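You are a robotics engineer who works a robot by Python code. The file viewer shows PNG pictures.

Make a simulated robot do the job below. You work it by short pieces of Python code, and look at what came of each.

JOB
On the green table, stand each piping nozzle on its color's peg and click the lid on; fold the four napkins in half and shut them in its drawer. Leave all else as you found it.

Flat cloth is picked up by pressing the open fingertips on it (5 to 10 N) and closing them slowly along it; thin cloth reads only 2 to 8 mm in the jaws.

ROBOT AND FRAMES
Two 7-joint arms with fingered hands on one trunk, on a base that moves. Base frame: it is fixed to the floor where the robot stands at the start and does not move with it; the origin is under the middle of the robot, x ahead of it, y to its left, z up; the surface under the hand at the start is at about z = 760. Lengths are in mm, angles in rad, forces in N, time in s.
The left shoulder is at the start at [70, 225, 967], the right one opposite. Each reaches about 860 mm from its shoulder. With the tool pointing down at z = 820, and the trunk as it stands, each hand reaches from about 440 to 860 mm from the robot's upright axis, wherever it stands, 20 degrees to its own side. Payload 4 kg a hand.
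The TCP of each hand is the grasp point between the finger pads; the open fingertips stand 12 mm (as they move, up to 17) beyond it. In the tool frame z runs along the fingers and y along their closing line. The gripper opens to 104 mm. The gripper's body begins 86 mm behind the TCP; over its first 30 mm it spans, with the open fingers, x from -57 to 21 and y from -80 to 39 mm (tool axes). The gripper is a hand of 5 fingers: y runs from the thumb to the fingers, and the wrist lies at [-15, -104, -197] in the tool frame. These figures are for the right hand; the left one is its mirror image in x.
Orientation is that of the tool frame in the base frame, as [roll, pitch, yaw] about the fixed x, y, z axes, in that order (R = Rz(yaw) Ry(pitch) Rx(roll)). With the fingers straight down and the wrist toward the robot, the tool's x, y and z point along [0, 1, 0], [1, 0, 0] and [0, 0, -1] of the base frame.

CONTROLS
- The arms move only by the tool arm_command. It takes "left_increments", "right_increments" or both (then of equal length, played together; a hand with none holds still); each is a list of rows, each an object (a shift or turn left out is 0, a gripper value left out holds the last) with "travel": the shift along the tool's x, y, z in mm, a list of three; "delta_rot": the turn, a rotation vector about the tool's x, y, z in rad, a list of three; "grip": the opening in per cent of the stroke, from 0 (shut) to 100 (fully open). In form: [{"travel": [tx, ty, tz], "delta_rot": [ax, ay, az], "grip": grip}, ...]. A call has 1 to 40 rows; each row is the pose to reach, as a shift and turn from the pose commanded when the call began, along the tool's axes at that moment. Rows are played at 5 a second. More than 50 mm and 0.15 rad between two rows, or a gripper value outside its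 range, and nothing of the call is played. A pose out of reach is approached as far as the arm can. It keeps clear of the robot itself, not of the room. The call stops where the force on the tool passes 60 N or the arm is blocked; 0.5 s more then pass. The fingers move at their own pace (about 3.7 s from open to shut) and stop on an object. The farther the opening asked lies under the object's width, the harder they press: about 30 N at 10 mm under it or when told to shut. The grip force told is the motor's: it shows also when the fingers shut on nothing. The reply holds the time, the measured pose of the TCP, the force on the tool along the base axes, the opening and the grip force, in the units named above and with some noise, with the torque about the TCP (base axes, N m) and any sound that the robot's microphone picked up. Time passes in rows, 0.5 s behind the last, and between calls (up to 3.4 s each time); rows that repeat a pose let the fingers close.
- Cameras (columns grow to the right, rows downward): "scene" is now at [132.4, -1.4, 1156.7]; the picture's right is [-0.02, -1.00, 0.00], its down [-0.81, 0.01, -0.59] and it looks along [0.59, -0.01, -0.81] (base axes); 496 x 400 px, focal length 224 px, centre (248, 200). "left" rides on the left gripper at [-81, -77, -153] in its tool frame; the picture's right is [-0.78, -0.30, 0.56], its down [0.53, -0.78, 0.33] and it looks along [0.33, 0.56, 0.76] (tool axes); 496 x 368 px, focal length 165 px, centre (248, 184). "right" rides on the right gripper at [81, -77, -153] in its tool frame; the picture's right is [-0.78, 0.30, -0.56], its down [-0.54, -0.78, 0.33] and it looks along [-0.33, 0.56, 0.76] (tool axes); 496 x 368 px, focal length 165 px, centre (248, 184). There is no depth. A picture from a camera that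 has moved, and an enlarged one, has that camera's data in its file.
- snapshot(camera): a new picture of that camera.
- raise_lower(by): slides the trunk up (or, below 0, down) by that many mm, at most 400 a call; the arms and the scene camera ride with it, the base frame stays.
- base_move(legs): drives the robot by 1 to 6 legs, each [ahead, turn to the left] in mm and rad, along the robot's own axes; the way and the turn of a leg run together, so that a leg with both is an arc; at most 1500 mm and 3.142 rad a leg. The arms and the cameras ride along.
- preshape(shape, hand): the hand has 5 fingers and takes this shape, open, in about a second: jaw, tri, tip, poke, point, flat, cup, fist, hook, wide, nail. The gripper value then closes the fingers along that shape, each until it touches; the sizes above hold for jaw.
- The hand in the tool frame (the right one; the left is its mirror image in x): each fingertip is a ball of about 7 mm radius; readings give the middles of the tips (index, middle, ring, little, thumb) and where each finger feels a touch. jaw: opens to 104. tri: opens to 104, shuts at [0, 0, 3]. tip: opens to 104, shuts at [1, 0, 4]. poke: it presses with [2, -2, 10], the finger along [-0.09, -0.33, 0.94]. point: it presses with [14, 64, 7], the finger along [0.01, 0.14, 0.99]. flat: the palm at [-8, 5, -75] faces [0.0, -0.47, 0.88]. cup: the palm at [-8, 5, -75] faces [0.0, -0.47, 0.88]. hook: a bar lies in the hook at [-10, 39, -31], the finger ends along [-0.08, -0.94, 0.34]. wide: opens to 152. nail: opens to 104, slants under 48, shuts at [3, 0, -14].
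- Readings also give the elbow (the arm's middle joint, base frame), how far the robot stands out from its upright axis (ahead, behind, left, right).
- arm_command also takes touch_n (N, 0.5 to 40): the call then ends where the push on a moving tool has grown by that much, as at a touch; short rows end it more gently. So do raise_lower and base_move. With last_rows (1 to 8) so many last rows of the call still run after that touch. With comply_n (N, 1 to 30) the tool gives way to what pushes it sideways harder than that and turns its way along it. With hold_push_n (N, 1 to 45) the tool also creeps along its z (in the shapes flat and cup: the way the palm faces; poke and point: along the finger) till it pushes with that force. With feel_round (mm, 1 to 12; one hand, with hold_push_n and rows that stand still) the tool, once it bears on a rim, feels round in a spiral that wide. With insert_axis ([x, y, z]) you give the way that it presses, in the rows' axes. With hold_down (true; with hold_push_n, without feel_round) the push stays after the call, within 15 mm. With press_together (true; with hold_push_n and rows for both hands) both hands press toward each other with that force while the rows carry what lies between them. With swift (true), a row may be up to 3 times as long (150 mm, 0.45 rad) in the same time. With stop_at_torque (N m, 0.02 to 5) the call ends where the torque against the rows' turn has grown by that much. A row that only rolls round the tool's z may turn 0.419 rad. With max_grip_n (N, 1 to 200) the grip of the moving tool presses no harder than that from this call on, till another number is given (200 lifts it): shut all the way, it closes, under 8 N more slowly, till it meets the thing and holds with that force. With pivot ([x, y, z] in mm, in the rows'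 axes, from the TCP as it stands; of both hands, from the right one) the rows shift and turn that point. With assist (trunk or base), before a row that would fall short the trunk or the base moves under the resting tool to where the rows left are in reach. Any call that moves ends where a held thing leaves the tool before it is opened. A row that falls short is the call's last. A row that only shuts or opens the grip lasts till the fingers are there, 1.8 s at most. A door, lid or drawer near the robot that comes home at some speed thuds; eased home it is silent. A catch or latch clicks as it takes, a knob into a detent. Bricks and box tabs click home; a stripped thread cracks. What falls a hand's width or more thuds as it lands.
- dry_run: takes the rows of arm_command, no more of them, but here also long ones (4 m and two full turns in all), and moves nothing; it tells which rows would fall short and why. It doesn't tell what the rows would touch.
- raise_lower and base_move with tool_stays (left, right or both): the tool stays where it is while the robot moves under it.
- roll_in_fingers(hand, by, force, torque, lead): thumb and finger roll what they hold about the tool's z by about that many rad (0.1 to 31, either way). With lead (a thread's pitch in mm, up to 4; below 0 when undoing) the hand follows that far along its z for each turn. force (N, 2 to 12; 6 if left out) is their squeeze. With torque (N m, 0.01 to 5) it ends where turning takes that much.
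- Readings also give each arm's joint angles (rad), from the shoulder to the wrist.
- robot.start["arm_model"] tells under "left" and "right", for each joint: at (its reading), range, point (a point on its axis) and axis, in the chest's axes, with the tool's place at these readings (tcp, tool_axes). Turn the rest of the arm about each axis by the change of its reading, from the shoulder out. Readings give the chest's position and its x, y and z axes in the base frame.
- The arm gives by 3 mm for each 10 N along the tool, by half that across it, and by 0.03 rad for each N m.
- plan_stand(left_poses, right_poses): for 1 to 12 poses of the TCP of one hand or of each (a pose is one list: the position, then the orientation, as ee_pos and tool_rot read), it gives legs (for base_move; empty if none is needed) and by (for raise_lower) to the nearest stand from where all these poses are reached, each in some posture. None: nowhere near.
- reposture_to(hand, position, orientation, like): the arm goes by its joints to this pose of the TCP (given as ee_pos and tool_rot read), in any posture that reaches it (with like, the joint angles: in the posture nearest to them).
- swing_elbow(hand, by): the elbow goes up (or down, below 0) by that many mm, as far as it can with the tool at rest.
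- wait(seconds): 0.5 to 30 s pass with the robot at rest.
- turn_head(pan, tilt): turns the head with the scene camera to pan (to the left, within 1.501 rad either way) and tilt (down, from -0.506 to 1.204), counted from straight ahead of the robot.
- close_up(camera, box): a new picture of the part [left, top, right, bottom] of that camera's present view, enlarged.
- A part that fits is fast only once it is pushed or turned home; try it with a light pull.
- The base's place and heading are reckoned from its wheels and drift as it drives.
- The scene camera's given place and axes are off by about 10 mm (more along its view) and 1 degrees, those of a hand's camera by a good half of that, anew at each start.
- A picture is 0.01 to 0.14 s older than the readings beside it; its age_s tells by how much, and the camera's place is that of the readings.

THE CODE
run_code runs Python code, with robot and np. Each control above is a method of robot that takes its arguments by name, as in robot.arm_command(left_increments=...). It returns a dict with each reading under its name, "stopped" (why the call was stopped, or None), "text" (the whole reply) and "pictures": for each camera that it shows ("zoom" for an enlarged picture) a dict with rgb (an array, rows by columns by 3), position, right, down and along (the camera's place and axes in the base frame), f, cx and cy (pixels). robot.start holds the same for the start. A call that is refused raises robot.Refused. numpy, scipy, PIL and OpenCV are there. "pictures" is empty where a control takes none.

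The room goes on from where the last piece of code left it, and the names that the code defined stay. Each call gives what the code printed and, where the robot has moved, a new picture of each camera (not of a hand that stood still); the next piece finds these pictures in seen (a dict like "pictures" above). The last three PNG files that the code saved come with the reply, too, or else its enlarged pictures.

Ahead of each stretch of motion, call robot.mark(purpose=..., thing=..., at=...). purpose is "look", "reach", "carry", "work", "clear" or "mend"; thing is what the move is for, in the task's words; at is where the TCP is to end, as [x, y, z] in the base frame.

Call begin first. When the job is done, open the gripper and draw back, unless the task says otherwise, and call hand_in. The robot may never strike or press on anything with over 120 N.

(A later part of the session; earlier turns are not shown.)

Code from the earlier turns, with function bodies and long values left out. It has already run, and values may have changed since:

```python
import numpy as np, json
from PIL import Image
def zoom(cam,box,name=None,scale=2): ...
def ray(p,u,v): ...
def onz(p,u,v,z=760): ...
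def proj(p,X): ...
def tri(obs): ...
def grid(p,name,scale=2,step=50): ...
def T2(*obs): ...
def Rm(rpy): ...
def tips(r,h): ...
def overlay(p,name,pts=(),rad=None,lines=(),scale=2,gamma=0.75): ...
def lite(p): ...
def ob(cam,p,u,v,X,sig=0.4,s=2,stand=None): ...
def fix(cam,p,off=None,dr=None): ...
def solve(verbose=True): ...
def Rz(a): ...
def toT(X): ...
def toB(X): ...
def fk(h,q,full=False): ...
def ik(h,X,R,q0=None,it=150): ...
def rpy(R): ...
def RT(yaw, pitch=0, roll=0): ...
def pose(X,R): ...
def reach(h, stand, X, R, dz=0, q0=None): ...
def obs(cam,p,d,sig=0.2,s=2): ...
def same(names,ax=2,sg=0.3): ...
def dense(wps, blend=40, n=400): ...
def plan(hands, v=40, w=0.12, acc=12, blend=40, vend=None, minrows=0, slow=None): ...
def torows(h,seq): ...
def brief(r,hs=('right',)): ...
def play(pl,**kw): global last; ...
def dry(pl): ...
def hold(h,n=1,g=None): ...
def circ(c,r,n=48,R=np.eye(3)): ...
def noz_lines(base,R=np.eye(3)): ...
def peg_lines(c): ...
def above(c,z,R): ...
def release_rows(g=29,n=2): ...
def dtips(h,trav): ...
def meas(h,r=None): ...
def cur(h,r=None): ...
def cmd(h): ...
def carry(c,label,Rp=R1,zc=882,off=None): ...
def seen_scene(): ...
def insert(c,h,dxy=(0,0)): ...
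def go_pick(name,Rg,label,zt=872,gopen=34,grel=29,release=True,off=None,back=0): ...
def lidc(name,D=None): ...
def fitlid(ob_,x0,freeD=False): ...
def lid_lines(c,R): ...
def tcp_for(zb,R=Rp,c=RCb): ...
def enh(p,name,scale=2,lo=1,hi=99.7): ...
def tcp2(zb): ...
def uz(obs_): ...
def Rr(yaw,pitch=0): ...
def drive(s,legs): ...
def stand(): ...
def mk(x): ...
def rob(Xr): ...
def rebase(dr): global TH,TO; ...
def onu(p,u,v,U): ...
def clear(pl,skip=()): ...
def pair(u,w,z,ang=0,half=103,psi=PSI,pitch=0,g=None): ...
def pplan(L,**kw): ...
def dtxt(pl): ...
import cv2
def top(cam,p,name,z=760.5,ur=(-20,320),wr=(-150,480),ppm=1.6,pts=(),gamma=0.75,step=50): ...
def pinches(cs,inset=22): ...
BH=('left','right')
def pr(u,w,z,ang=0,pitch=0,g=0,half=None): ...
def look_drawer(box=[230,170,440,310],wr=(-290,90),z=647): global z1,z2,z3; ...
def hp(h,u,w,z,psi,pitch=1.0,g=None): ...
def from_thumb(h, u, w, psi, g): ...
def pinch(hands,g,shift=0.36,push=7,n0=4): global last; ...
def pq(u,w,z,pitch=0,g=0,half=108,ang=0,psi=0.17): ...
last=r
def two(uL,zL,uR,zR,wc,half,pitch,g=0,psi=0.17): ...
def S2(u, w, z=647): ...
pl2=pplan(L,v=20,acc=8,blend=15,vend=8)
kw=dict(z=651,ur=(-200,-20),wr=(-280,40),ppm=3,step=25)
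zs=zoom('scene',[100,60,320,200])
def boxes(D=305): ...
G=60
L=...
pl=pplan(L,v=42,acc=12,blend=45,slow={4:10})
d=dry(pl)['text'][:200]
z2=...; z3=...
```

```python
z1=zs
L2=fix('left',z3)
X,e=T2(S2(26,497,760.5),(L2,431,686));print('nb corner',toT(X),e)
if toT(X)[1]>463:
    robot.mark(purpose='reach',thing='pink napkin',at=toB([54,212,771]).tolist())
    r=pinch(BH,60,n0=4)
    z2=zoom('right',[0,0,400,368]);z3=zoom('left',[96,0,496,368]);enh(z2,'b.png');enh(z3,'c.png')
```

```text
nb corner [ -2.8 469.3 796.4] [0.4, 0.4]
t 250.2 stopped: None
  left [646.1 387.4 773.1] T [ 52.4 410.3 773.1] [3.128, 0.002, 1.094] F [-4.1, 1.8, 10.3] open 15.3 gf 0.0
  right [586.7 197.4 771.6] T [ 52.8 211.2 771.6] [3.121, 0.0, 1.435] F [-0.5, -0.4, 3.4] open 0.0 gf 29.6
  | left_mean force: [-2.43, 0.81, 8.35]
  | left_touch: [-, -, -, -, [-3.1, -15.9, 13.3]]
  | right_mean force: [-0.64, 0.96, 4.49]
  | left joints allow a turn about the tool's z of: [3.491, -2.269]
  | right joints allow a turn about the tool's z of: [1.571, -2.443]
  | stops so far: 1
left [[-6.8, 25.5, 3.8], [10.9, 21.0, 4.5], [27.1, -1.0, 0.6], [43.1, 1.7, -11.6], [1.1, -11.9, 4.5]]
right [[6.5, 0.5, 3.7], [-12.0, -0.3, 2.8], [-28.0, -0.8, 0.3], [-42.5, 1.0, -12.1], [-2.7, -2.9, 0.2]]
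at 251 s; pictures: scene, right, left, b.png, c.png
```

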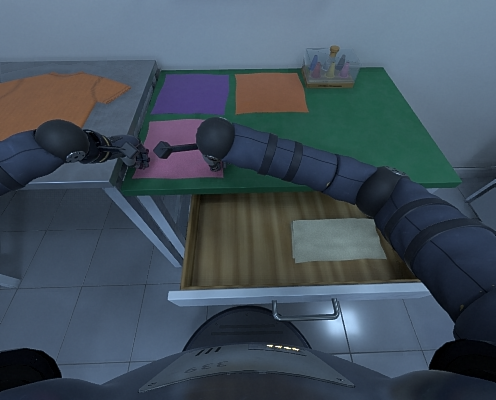

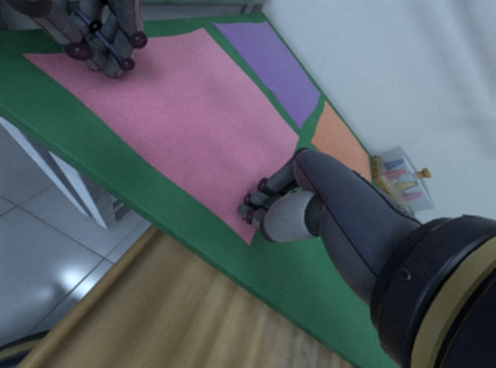

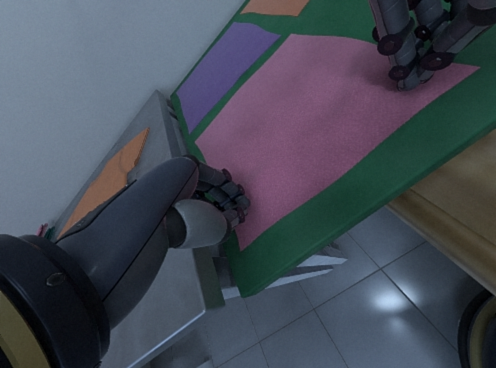

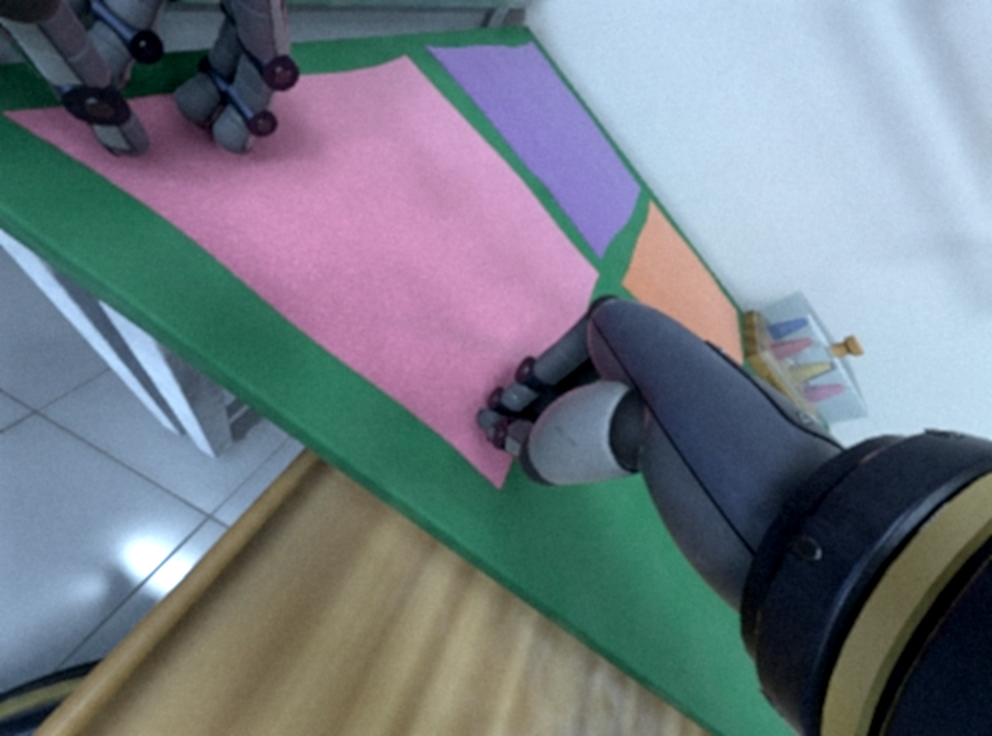

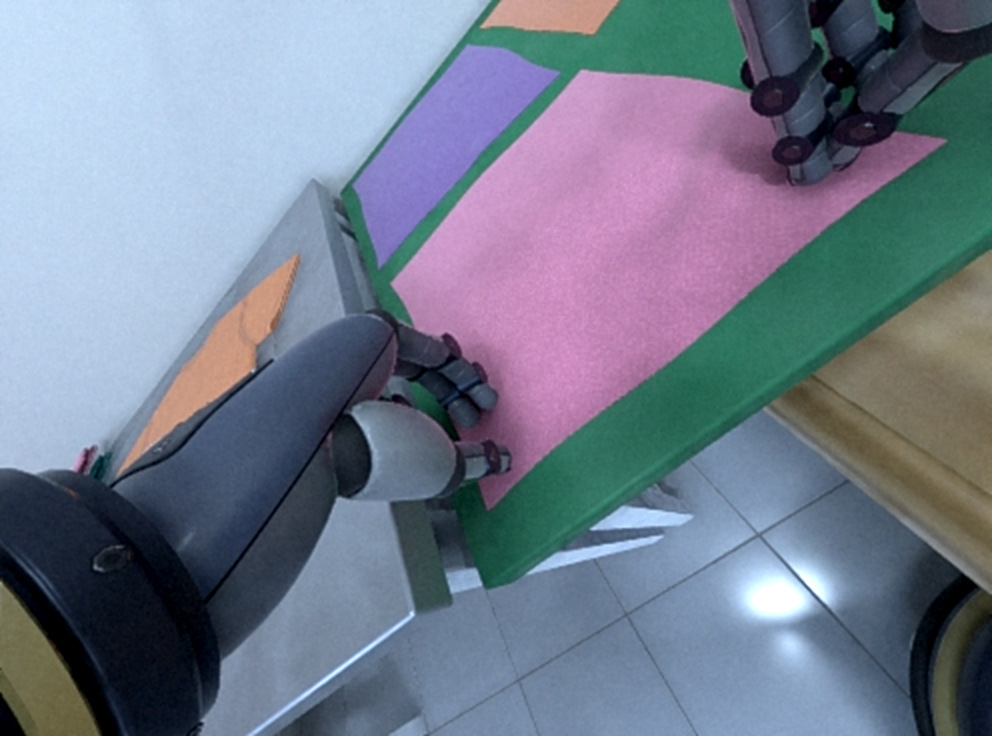

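```python
za=zoom('left',[340,0,496,116]);enh(za,'a.png')
zb=zoom('right',[10,0,166,116]);enh(zb,'b.png')
zs=zoom('scene',[100,60,320,200]);_=top('scene',zs,'c.png',z=760.5,ur=(-30,330),wr=(130,540),ppm=2.3,step=25)
r=robot.snapshot(camera='left');print({k:r[k] for k in r if 'left' in k and k!='pictures'})
```

```text
{}
at 251 s; pictures: a.png, b.png, c.png
```

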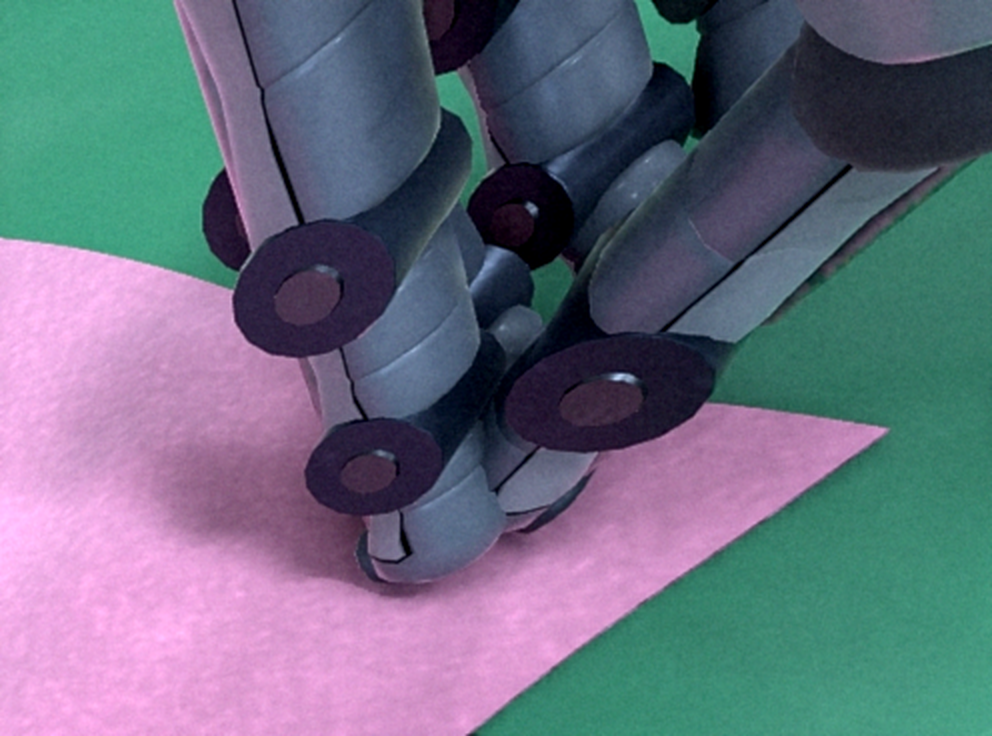

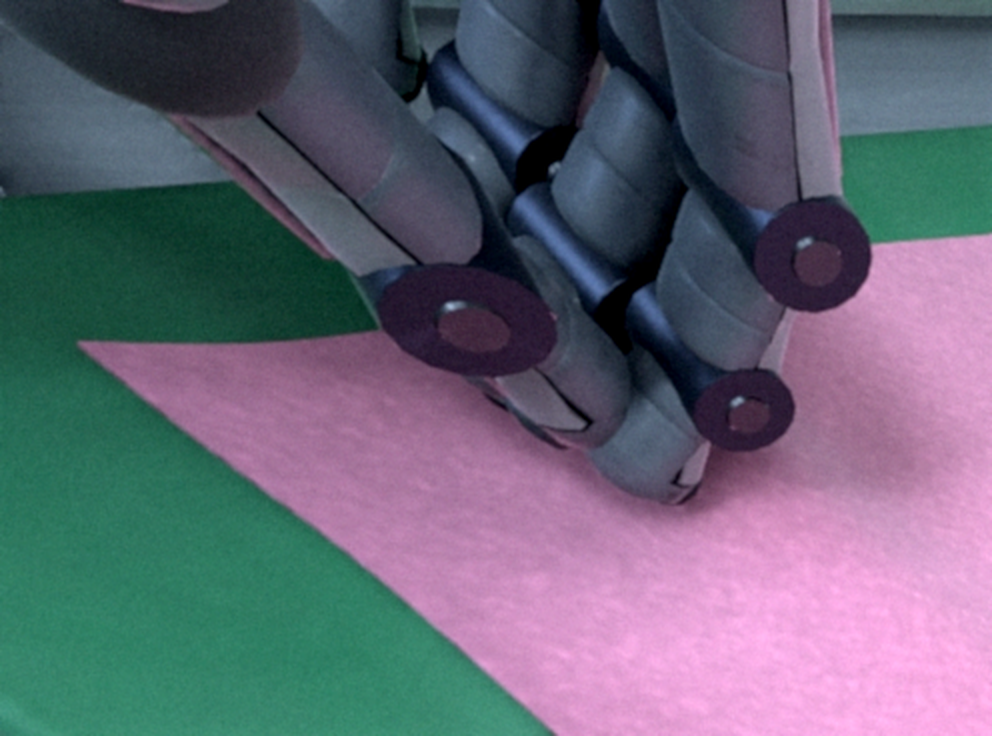

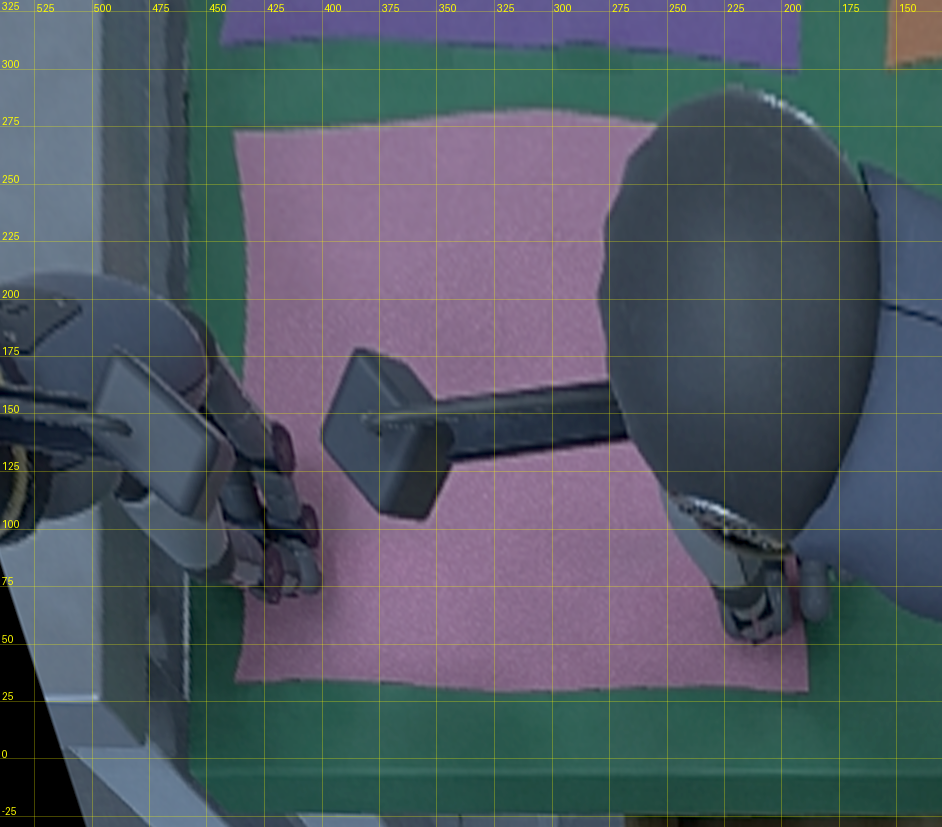

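```python
z2=zoom('right',[0,0,330,270]);z3=zoom('left',[166,0,496,270])
def contrast(a,name,s=1):
    a=a.astype(float);m=(a[...,0]>a[...,1]*1.15)&(a[...,0]>90)&(a[...,2]<a[...,0]*1.15)
    g=cv2.GaussianBlur(a.mean(-1),(0,0),1.5);lo,hi=np.percentile(g[m],[1,99.5])
    im=Image.fromarray(np.clip((g-lo+10)/(hi-lo+10)*255,0,255).astype(np.uint8));im.resize((int(im.width*s),int(im.height*s))).save(name)
kw=dict(z=760.5,ur=(0,300),wr=(160,470),ppm=3,step=25)
a=top('right',z2,'a.png',**kw);b=top('left',z3,'b.png',**kw)
contrast(z2['rgb'],'c.png',2)
```

```text
at 251 s; pictures: a.png, b.png, c.png
```

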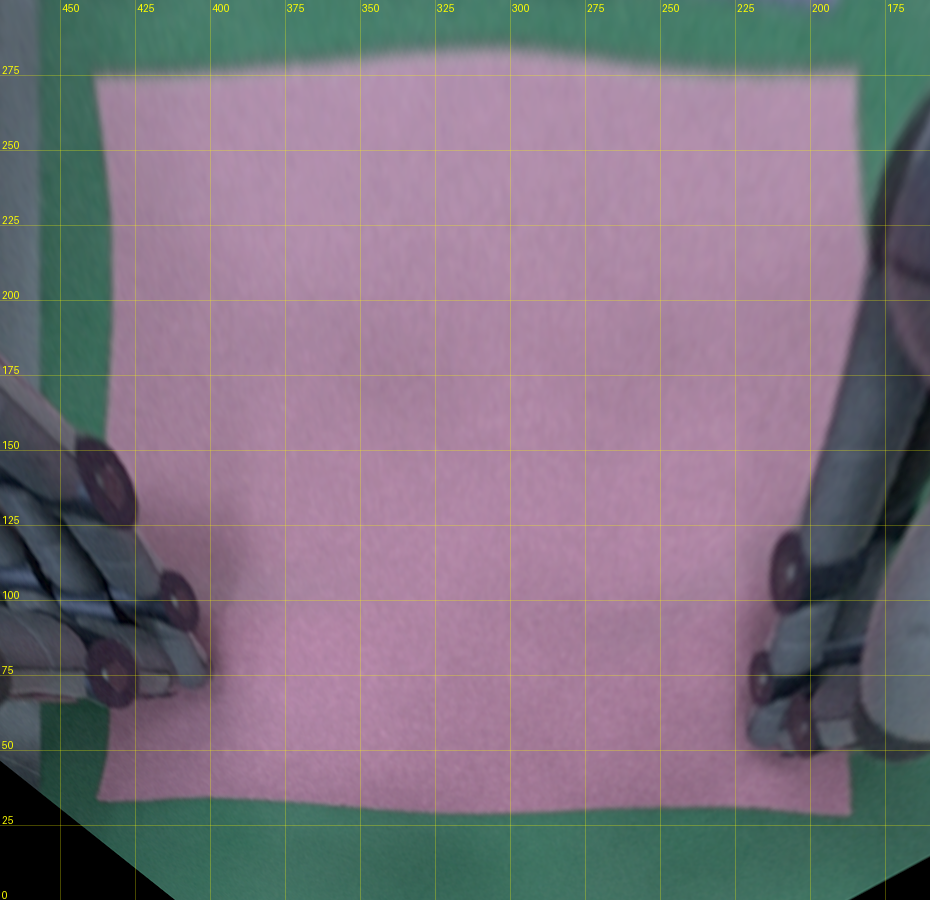

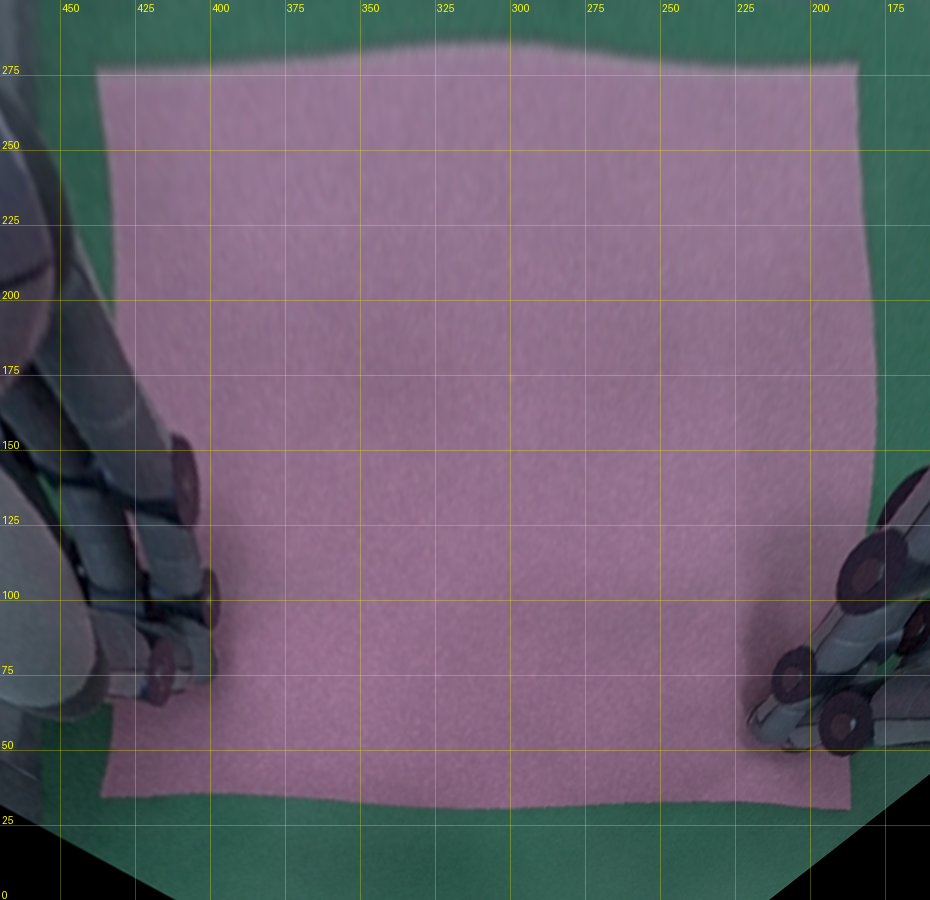

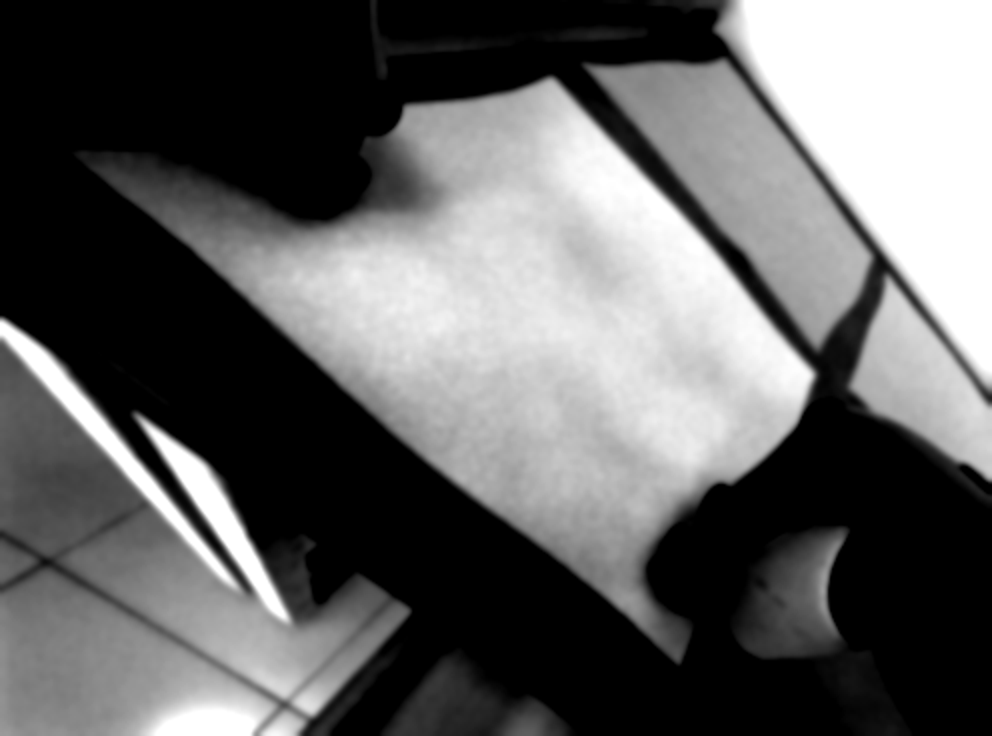

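```python
for h in BH:
    p,R=meas(h);print(h,toT(p))
robot.mark(purpose='carry',thing='pink napkin',at=toB([53,211,792]).tolist())
rows=[{'travel':[0,0,-z]} for z in (4,10,17,22)]
r=robot.arm_command(left_increments=rows,right_increments=rows);last=r;brief(r,BH)
for h in BH: print(h,r[h+'_fingertips'])
z2=zoom('right',[0,0,330,270]);z3=zoom('left',[166,0,496,270]);enh(z2,'b.png');enh(z3,'c.png')
```

```text
left [ 52.4 410.3 773.1]
right [ 52.8 211.2 771.6]
t 252.6 stopped: None
  left [647.8 388.5 789.1] T [ 53.7 411.9 789.1] [3.129, 0.0, 1.096] F [-0.6, -0.7, -0.1] open 0.0 gf 3.1
  right [587.6 198.5 792.2] T [ 53.3 212.5 792.2] [3.122, 0.0, 1.436] F [-0.8, -0.6, -0.8] open 0.0 gf 3.0
  | left joints allow a turn about the tool's z of: [3.491, -2.269]
  | right joints allow a turn about the tool's z of: [1.571, -2.443]
  | stops so far: 1
left [[-5.6, 3.2, 3.8], [10.5, 8.6, 4.3], [27.8, 2.5, 1.7], [43.3, 4.9, -11.8], [0.5, -6.5, 3.2]]
right [[8.0, 3.0, 3.6], [-11.8, 0.8, 3.9], [-27.6, 2.6, -0.1], [-41.3, 6.3, -12.6], [-1.2, -2.0, -0.5]]
at 253 s; pictures: scene, right, left, b.png, c.png
```

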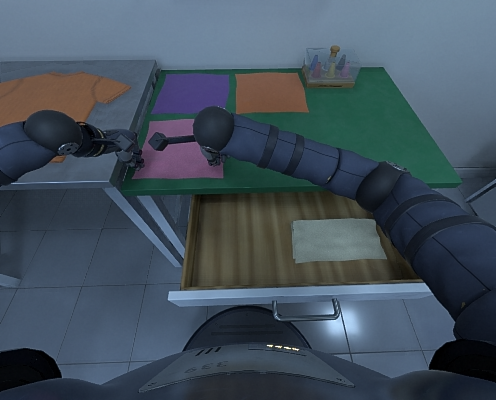

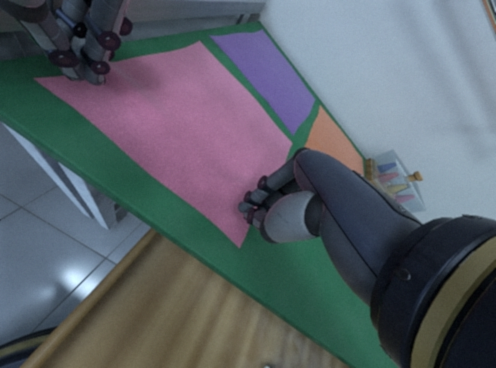

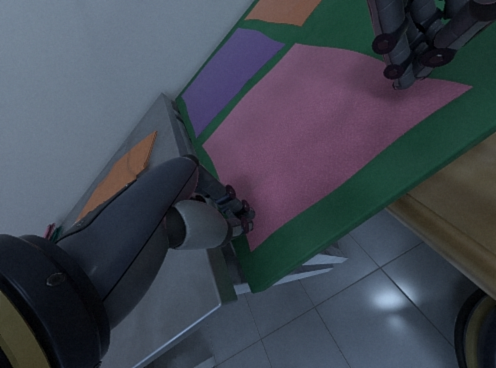

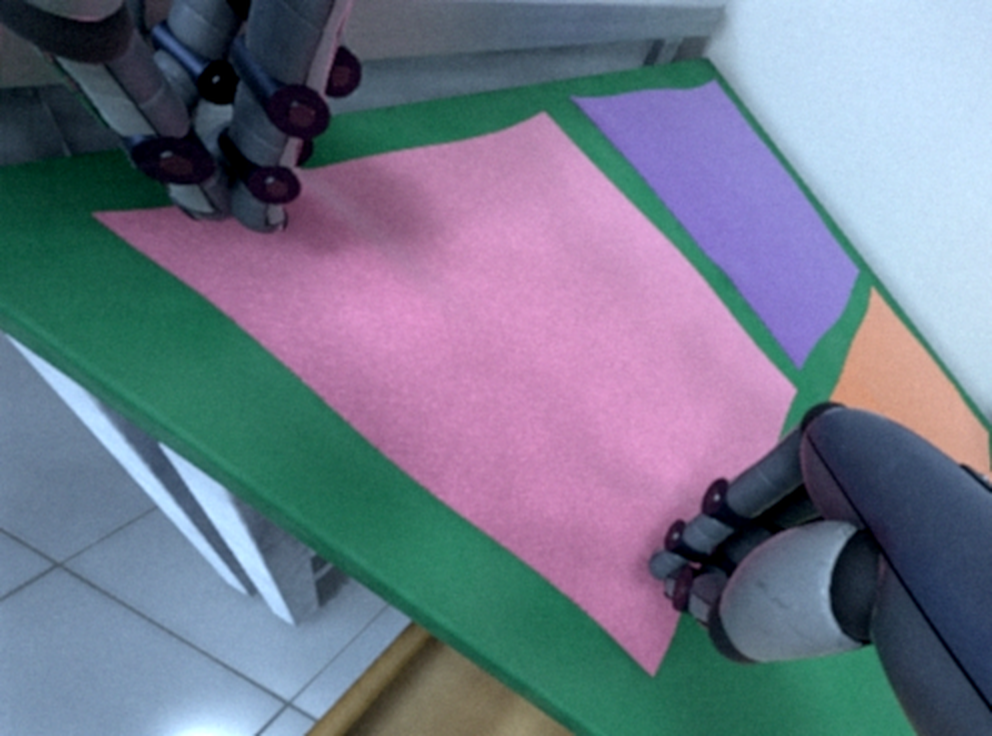

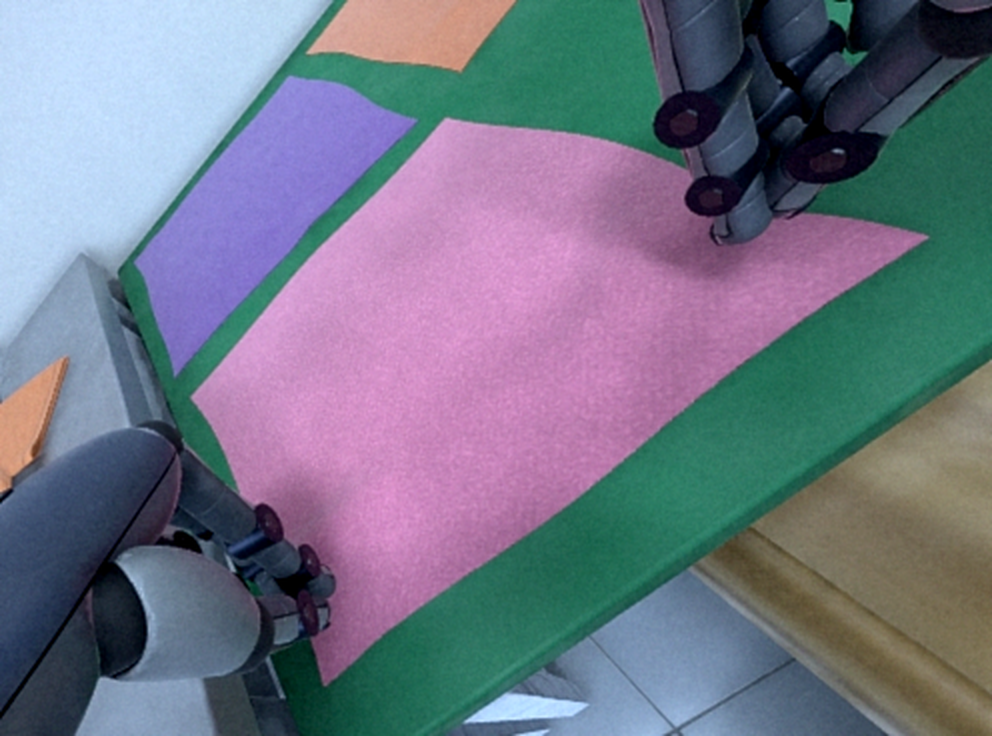

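```python
kw=dict(z=760.5,ur=(0,300),wr=(160,470),ppm=2.5,step=25)
a=top('right',z2,'a.png',**kw);b=top('left',z3,'b.png',**kw)
print(robot.start.get('text','')[:1500])
```

```text
t: 0.0
left_ee_pos: [599.8, 146.7, 891.4]
left_tool_rot: [-3.14, 0.0, 1.571]
left_force: [0.0, 0.0, 0.0]
left_moment: [0.0, 0.0, 0.0]
left_opening: 103.8
left_grasp_force: 0.1
left_shape: jaw
left_fingertips: [[-6.5, 57.3, 2.7], [11.4, 58.9, 4.1], [28.1, 60.1, 0.3], [43.6, 57.3, -18.5], [0.6, -59.0, 2.4]]
left_joint angles: [1.447, 0.593, -1.016, 1.724, 0.967, -1.709, 0.911]
left_elbow: [352.0, 395.0, 942.0]
right_ee_pos: [556.6, -250.1, 891.6]
right_tool_rot: [3.14, 0.0, 1.571]
right_force: [0.0, 0.0, 0.0]
right_moment: [0.0, 0.0, 0.0]
right_opening: 103.8
right_grasp_force: 0.1
right_shape: jaw
right_fingertips: [[6.3, 58.4, 2.6], [-12.0, 59.2, 4.5], [-27.6, 58.6, -0.1], [-42.7, 56.7, -19.4], [-0.4, -59.1, 1.8]]
right_joint angles: [1.321, 0.887, -0.841, 1.909, 1.068, -1.702, 0.787]
right_elbow: [287.0, -471.0, 925.0]
trunk travel left (down, up): [-462.0, 478.0]
robot x, y, heading: [4.2, -0.2, 0.002]
stands out: [680.0, 270.0, 470.0, 550.0]
chest position: [0.2, 0.0, 966.8]
chest axes: [[1.0, 0.0, -0.0002], [0.0, 1.0, 0.0], [0.0002, 0.0, 1.0]]
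head pan, tilt: [-0.017, 0.939]
at 253 s; pictures: a.png, b.png
```

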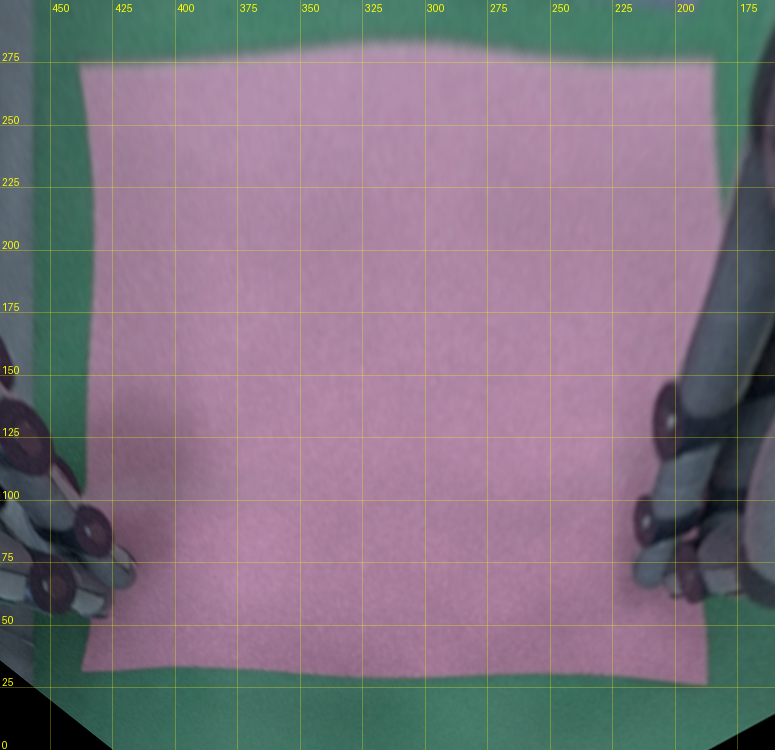

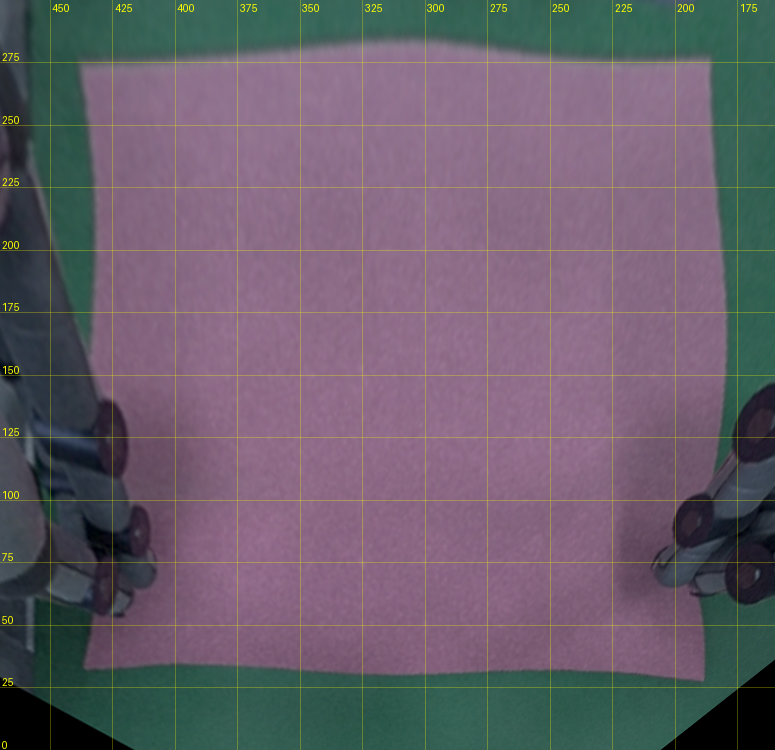

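```python
G=86
pl=pplan([two(96,790,92,790,311.5,95,1.5,g=G),two(99,775,95,775,311.5,95,1.5,g=G)],v=6,acc=4,blend=8,minrows=15)
clear(pl);print(dtxt(pl)[:40])
robot.mark(purpose='mend',thing='pink napkin',at=toB([95,216.5,772]).tolist())
r=play(pl)
rows=[{'travel':[0,0,0]}]*6+[{'travel':[0,0,0],'grip':float(g)} for g in np.arange(82,45,-4)]
r=robot.arm_command(left_increments=rows,right_increments=rows,hold_push_n=8);last=r;brief(r,BH)
for h in BH: print(h,r[h+'_fingertips'])
z2=zoom('right',[0,0,330,270]);z3=zoom('left',[166,0,496,270]);enh(z2,'b.png');enh(z3,'c.png')
zs=zoom('scene',[100,60,320,200]);_=top('scene',zs,'a.png',z=760.5,ur=(-30,330),wr=(130,540),ppm=2.3,step=25)
```

```text
left {'table': (5, 14, (-0.0, -22.0, 2.0)), 'nb': (7, 0, (43.0, 20.0, -15.0))}
right {'table': (5, 14, (0.0, -22.0, 2.0))}
every row is in reach
t 256.0 stopped: None
  left [689.7 370.6 774.9] T [ 99.  407.4 774.9] [3.121, 0.0, 1.094] F [-1.7, -1.1, -0.4] open 92.4 gf 0.1
  right [628.2 190.6 775.3] T [ 94.4 217.2 775.3] [3.115, 0.002, 1.435] F [0.1, -0.7, 2.4] open 87.6 gf 0.0
  | left joints allow a turn about the tool's z of: [3.142, -2.618]
  | right joints allow a turn about the tool's z of: [1.047, -2.094]
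  | stops so far: 1
t 259.1 stopped: stopped in row 10 (right hand): the held thing left the tool; the commanded pose is now the measured one
  left [690.8 369.3 772. ] T [100.4 406.5 772. ] [3.117, -0.002, 1.094] F [-0.3, 0.4, 1.2] open 76.5 gf 0.0
  right [627.4 191.5 772.1] T [ 93.4 217.8 772.1] [3.128, 0.0, 1.435] F [0.6, -0.9, 0.6] open 77.1 gf 0.1
  | left_mean force: [-1.88, -0.09, 6.88]
  | right_mean force: [-1.02, 0.14, 6.17]
  | left joints allow a turn about the tool's z of: [3.142, -2.618]
  | right joints allow a turn about the tool's z of: [1.047, -1.92]
  | stops so far: 1
  | stopped in row 10 (right hand): the held thing left the tool; the commanded pose is now the measured one
left [[-5.8, 42.6, 3.8], [11.8, 44.1, 3.6], [28.4, 43.3, 0.0], [42.4, 45.8, -12.3], [1.0, -50.7, 1.6]]
right [[6.2, 43.5, 3.6], [-11.4, 43.8, 3.9], [-27.3, 43.5, 0.5], [-43.0, 45.3, -12.2], [0.3, -52.4, 1.7]]
at 259 s; pictures: scene, right, left, b.png, c.png, a.png
```

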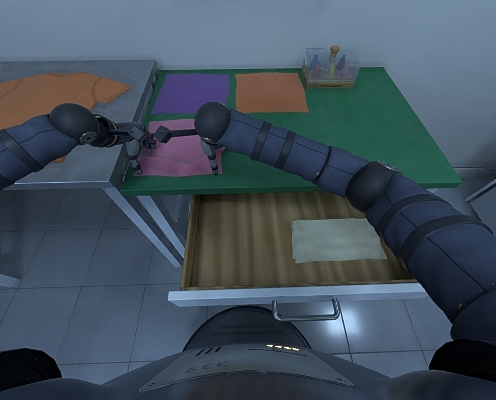

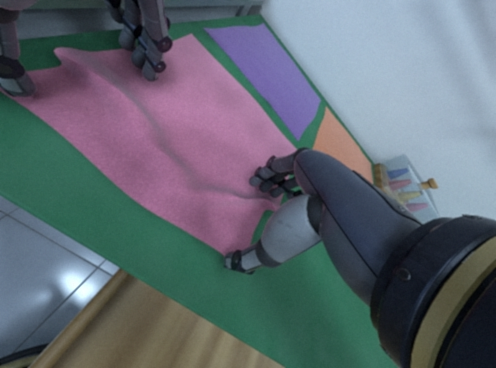

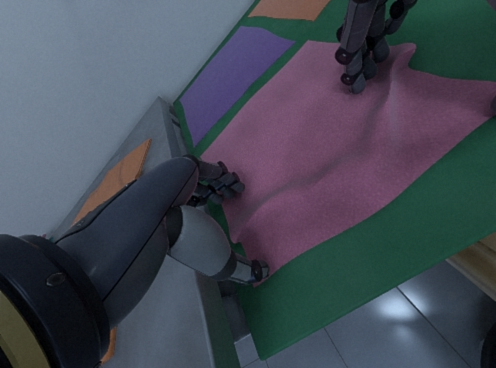

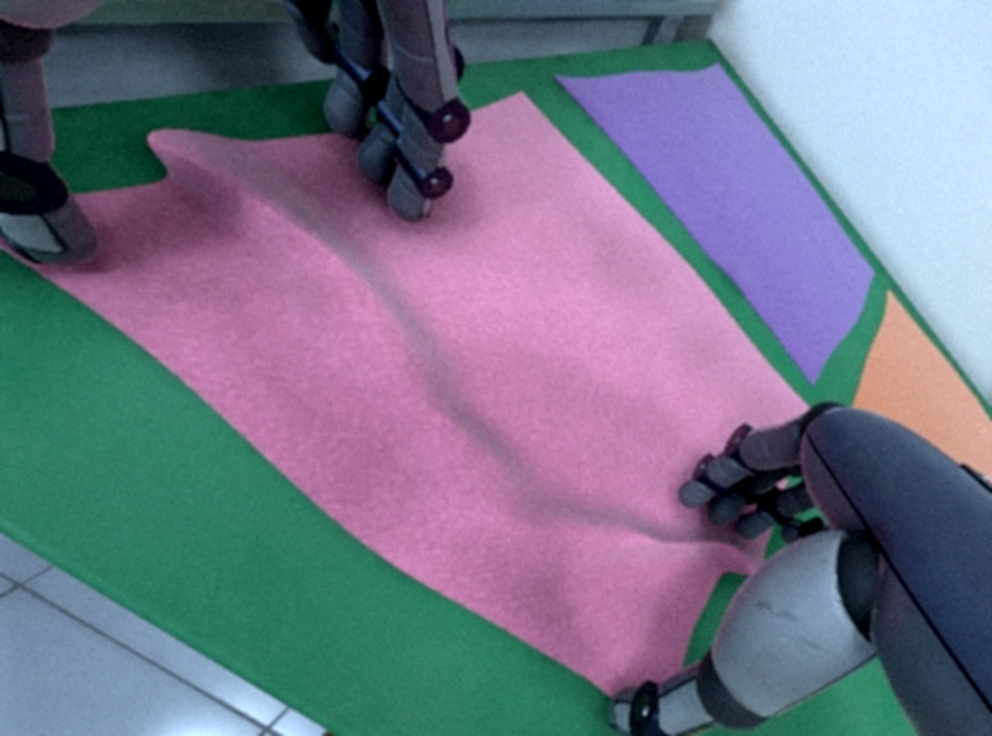

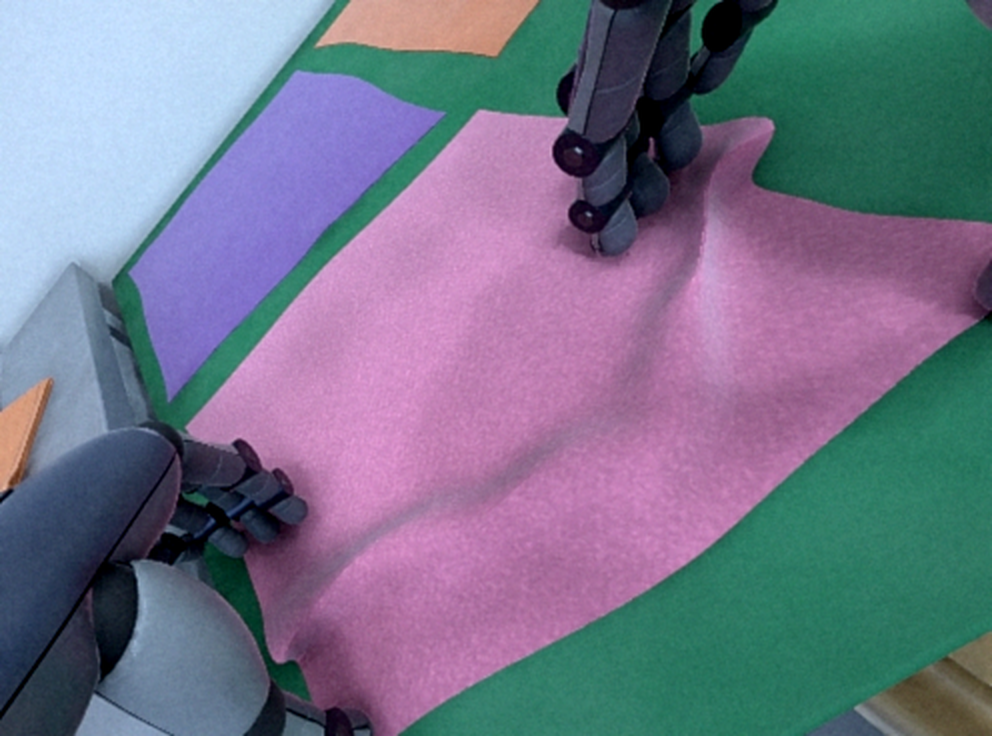

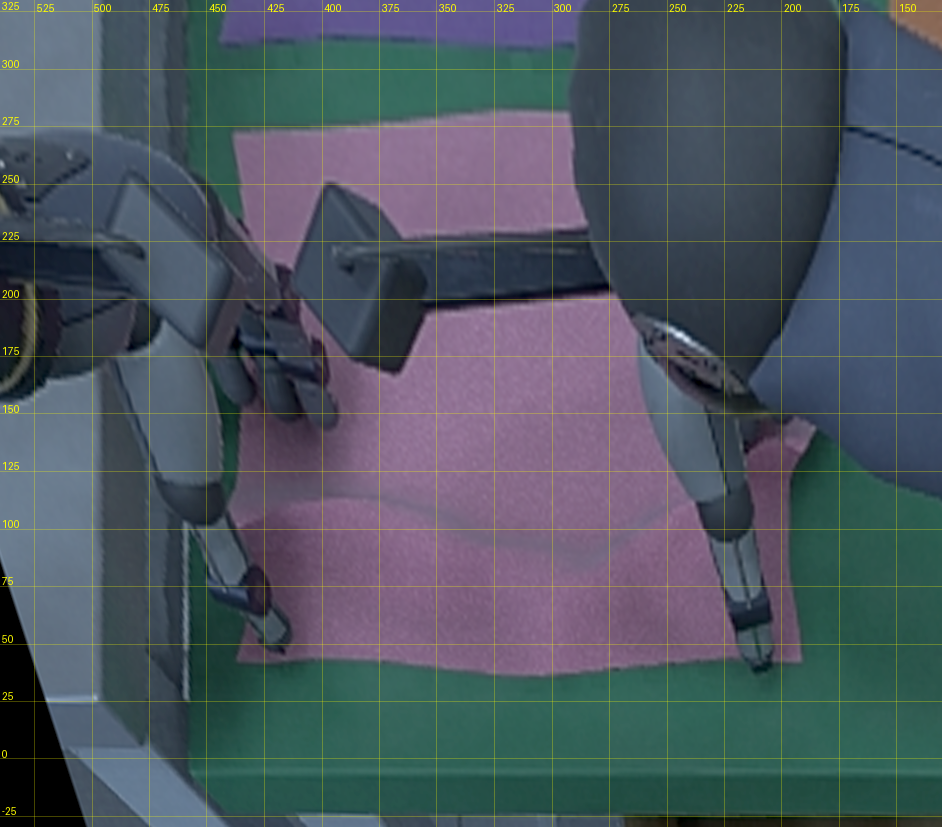

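```python
R2=fix('right',z2);L2=fix('left',z3);z1=zs
for o in [((L2,765,122),(R2,755,572)),((R2,160,133),(L2,283,660))]:
    X,e=T2(*o);print(toT(X),e)
def rows(dy):
    rr=[]
    gs=[74,70,66,62,58,54]
    for i,g in enumerate(gs): rr.append({'travel':[0,dy*0.3*(i+1)/6,min(2.0,1.0*(i+1))],'grip':float(g)})
    for i in range(12): rr.append({'travel':[0,dy*min(1,0.3+0.7*(i+1)/7),max(-1.5,2.0-1.2*(i+1))],'grip':0.})
    return rr
robot.mark(purpose='mend',thing='pink napkin',at=toB([103,219,773]).tolist())
r=robot.arm_command(left_increments=rows(2),right_increments=rows(10));last=r;brief(r,BH)
for h in BH: print(h,r[h+'_fingertips'])
z2=zoom('right',[0,0,330,270]);z3=zoom('left',[166,0,496,270]);enh(z2,'b.png');enh(z3,'c.png')
zs=zoom('scene',[100,60,320,200]);_=top('scene',zs,'a.png',z=760.5,ur=(-30,330),wr=(130,540),ppm=2.3,step=25)
```

```text
[124.7 184.4 771.6] [0.9, 0.9]
[ 79.1 416.6 788.8] [1.3, 1.3]
t 261.1 stopped: stopped in row 3 (left hand): the held thing left the tool; the commanded pose is now the measured one
  left [692.7 368.5 772.5] T [102.5 406.3 772.5] [3.117, -0.002, 1.096] F [0.1, 0.5, -0.4] open 72.6 gf 0.1
  right [629.7 191.2 772.3] T [ 95.7 218.2 772.3] [3.126, 0.0, 1.436] F [-0.4, 0.0, 1.4] open 73.2 gf 0.1
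  | left joints allow a turn about the tool's z of: [3.142, -2.618]
  | right joints allow a turn about the tool's z of: [1.047, -1.92]
  | stops so far: 1
  | stopped in row 3 (left hand): the held thing left the tool; the commanded pose is now the measured one
left [[-5.7, 40.7, 3.6], [11.5, 40.8, 3.7], [27.9, 41.6, 0.1], [43.5, 42.6, -13.3], [-0.2, -49.3, 2.6]]
right [[6.1, 41.3, 3.3], [-11.5, 40.8, 3.8], [-27.7, 42.6, 0.3], [-43.5, 42.4, -12.8], [0.7, -45.5, 3.0]]
at 261 s; pictures: scene, right, left, b.png, c.png, a.png
```

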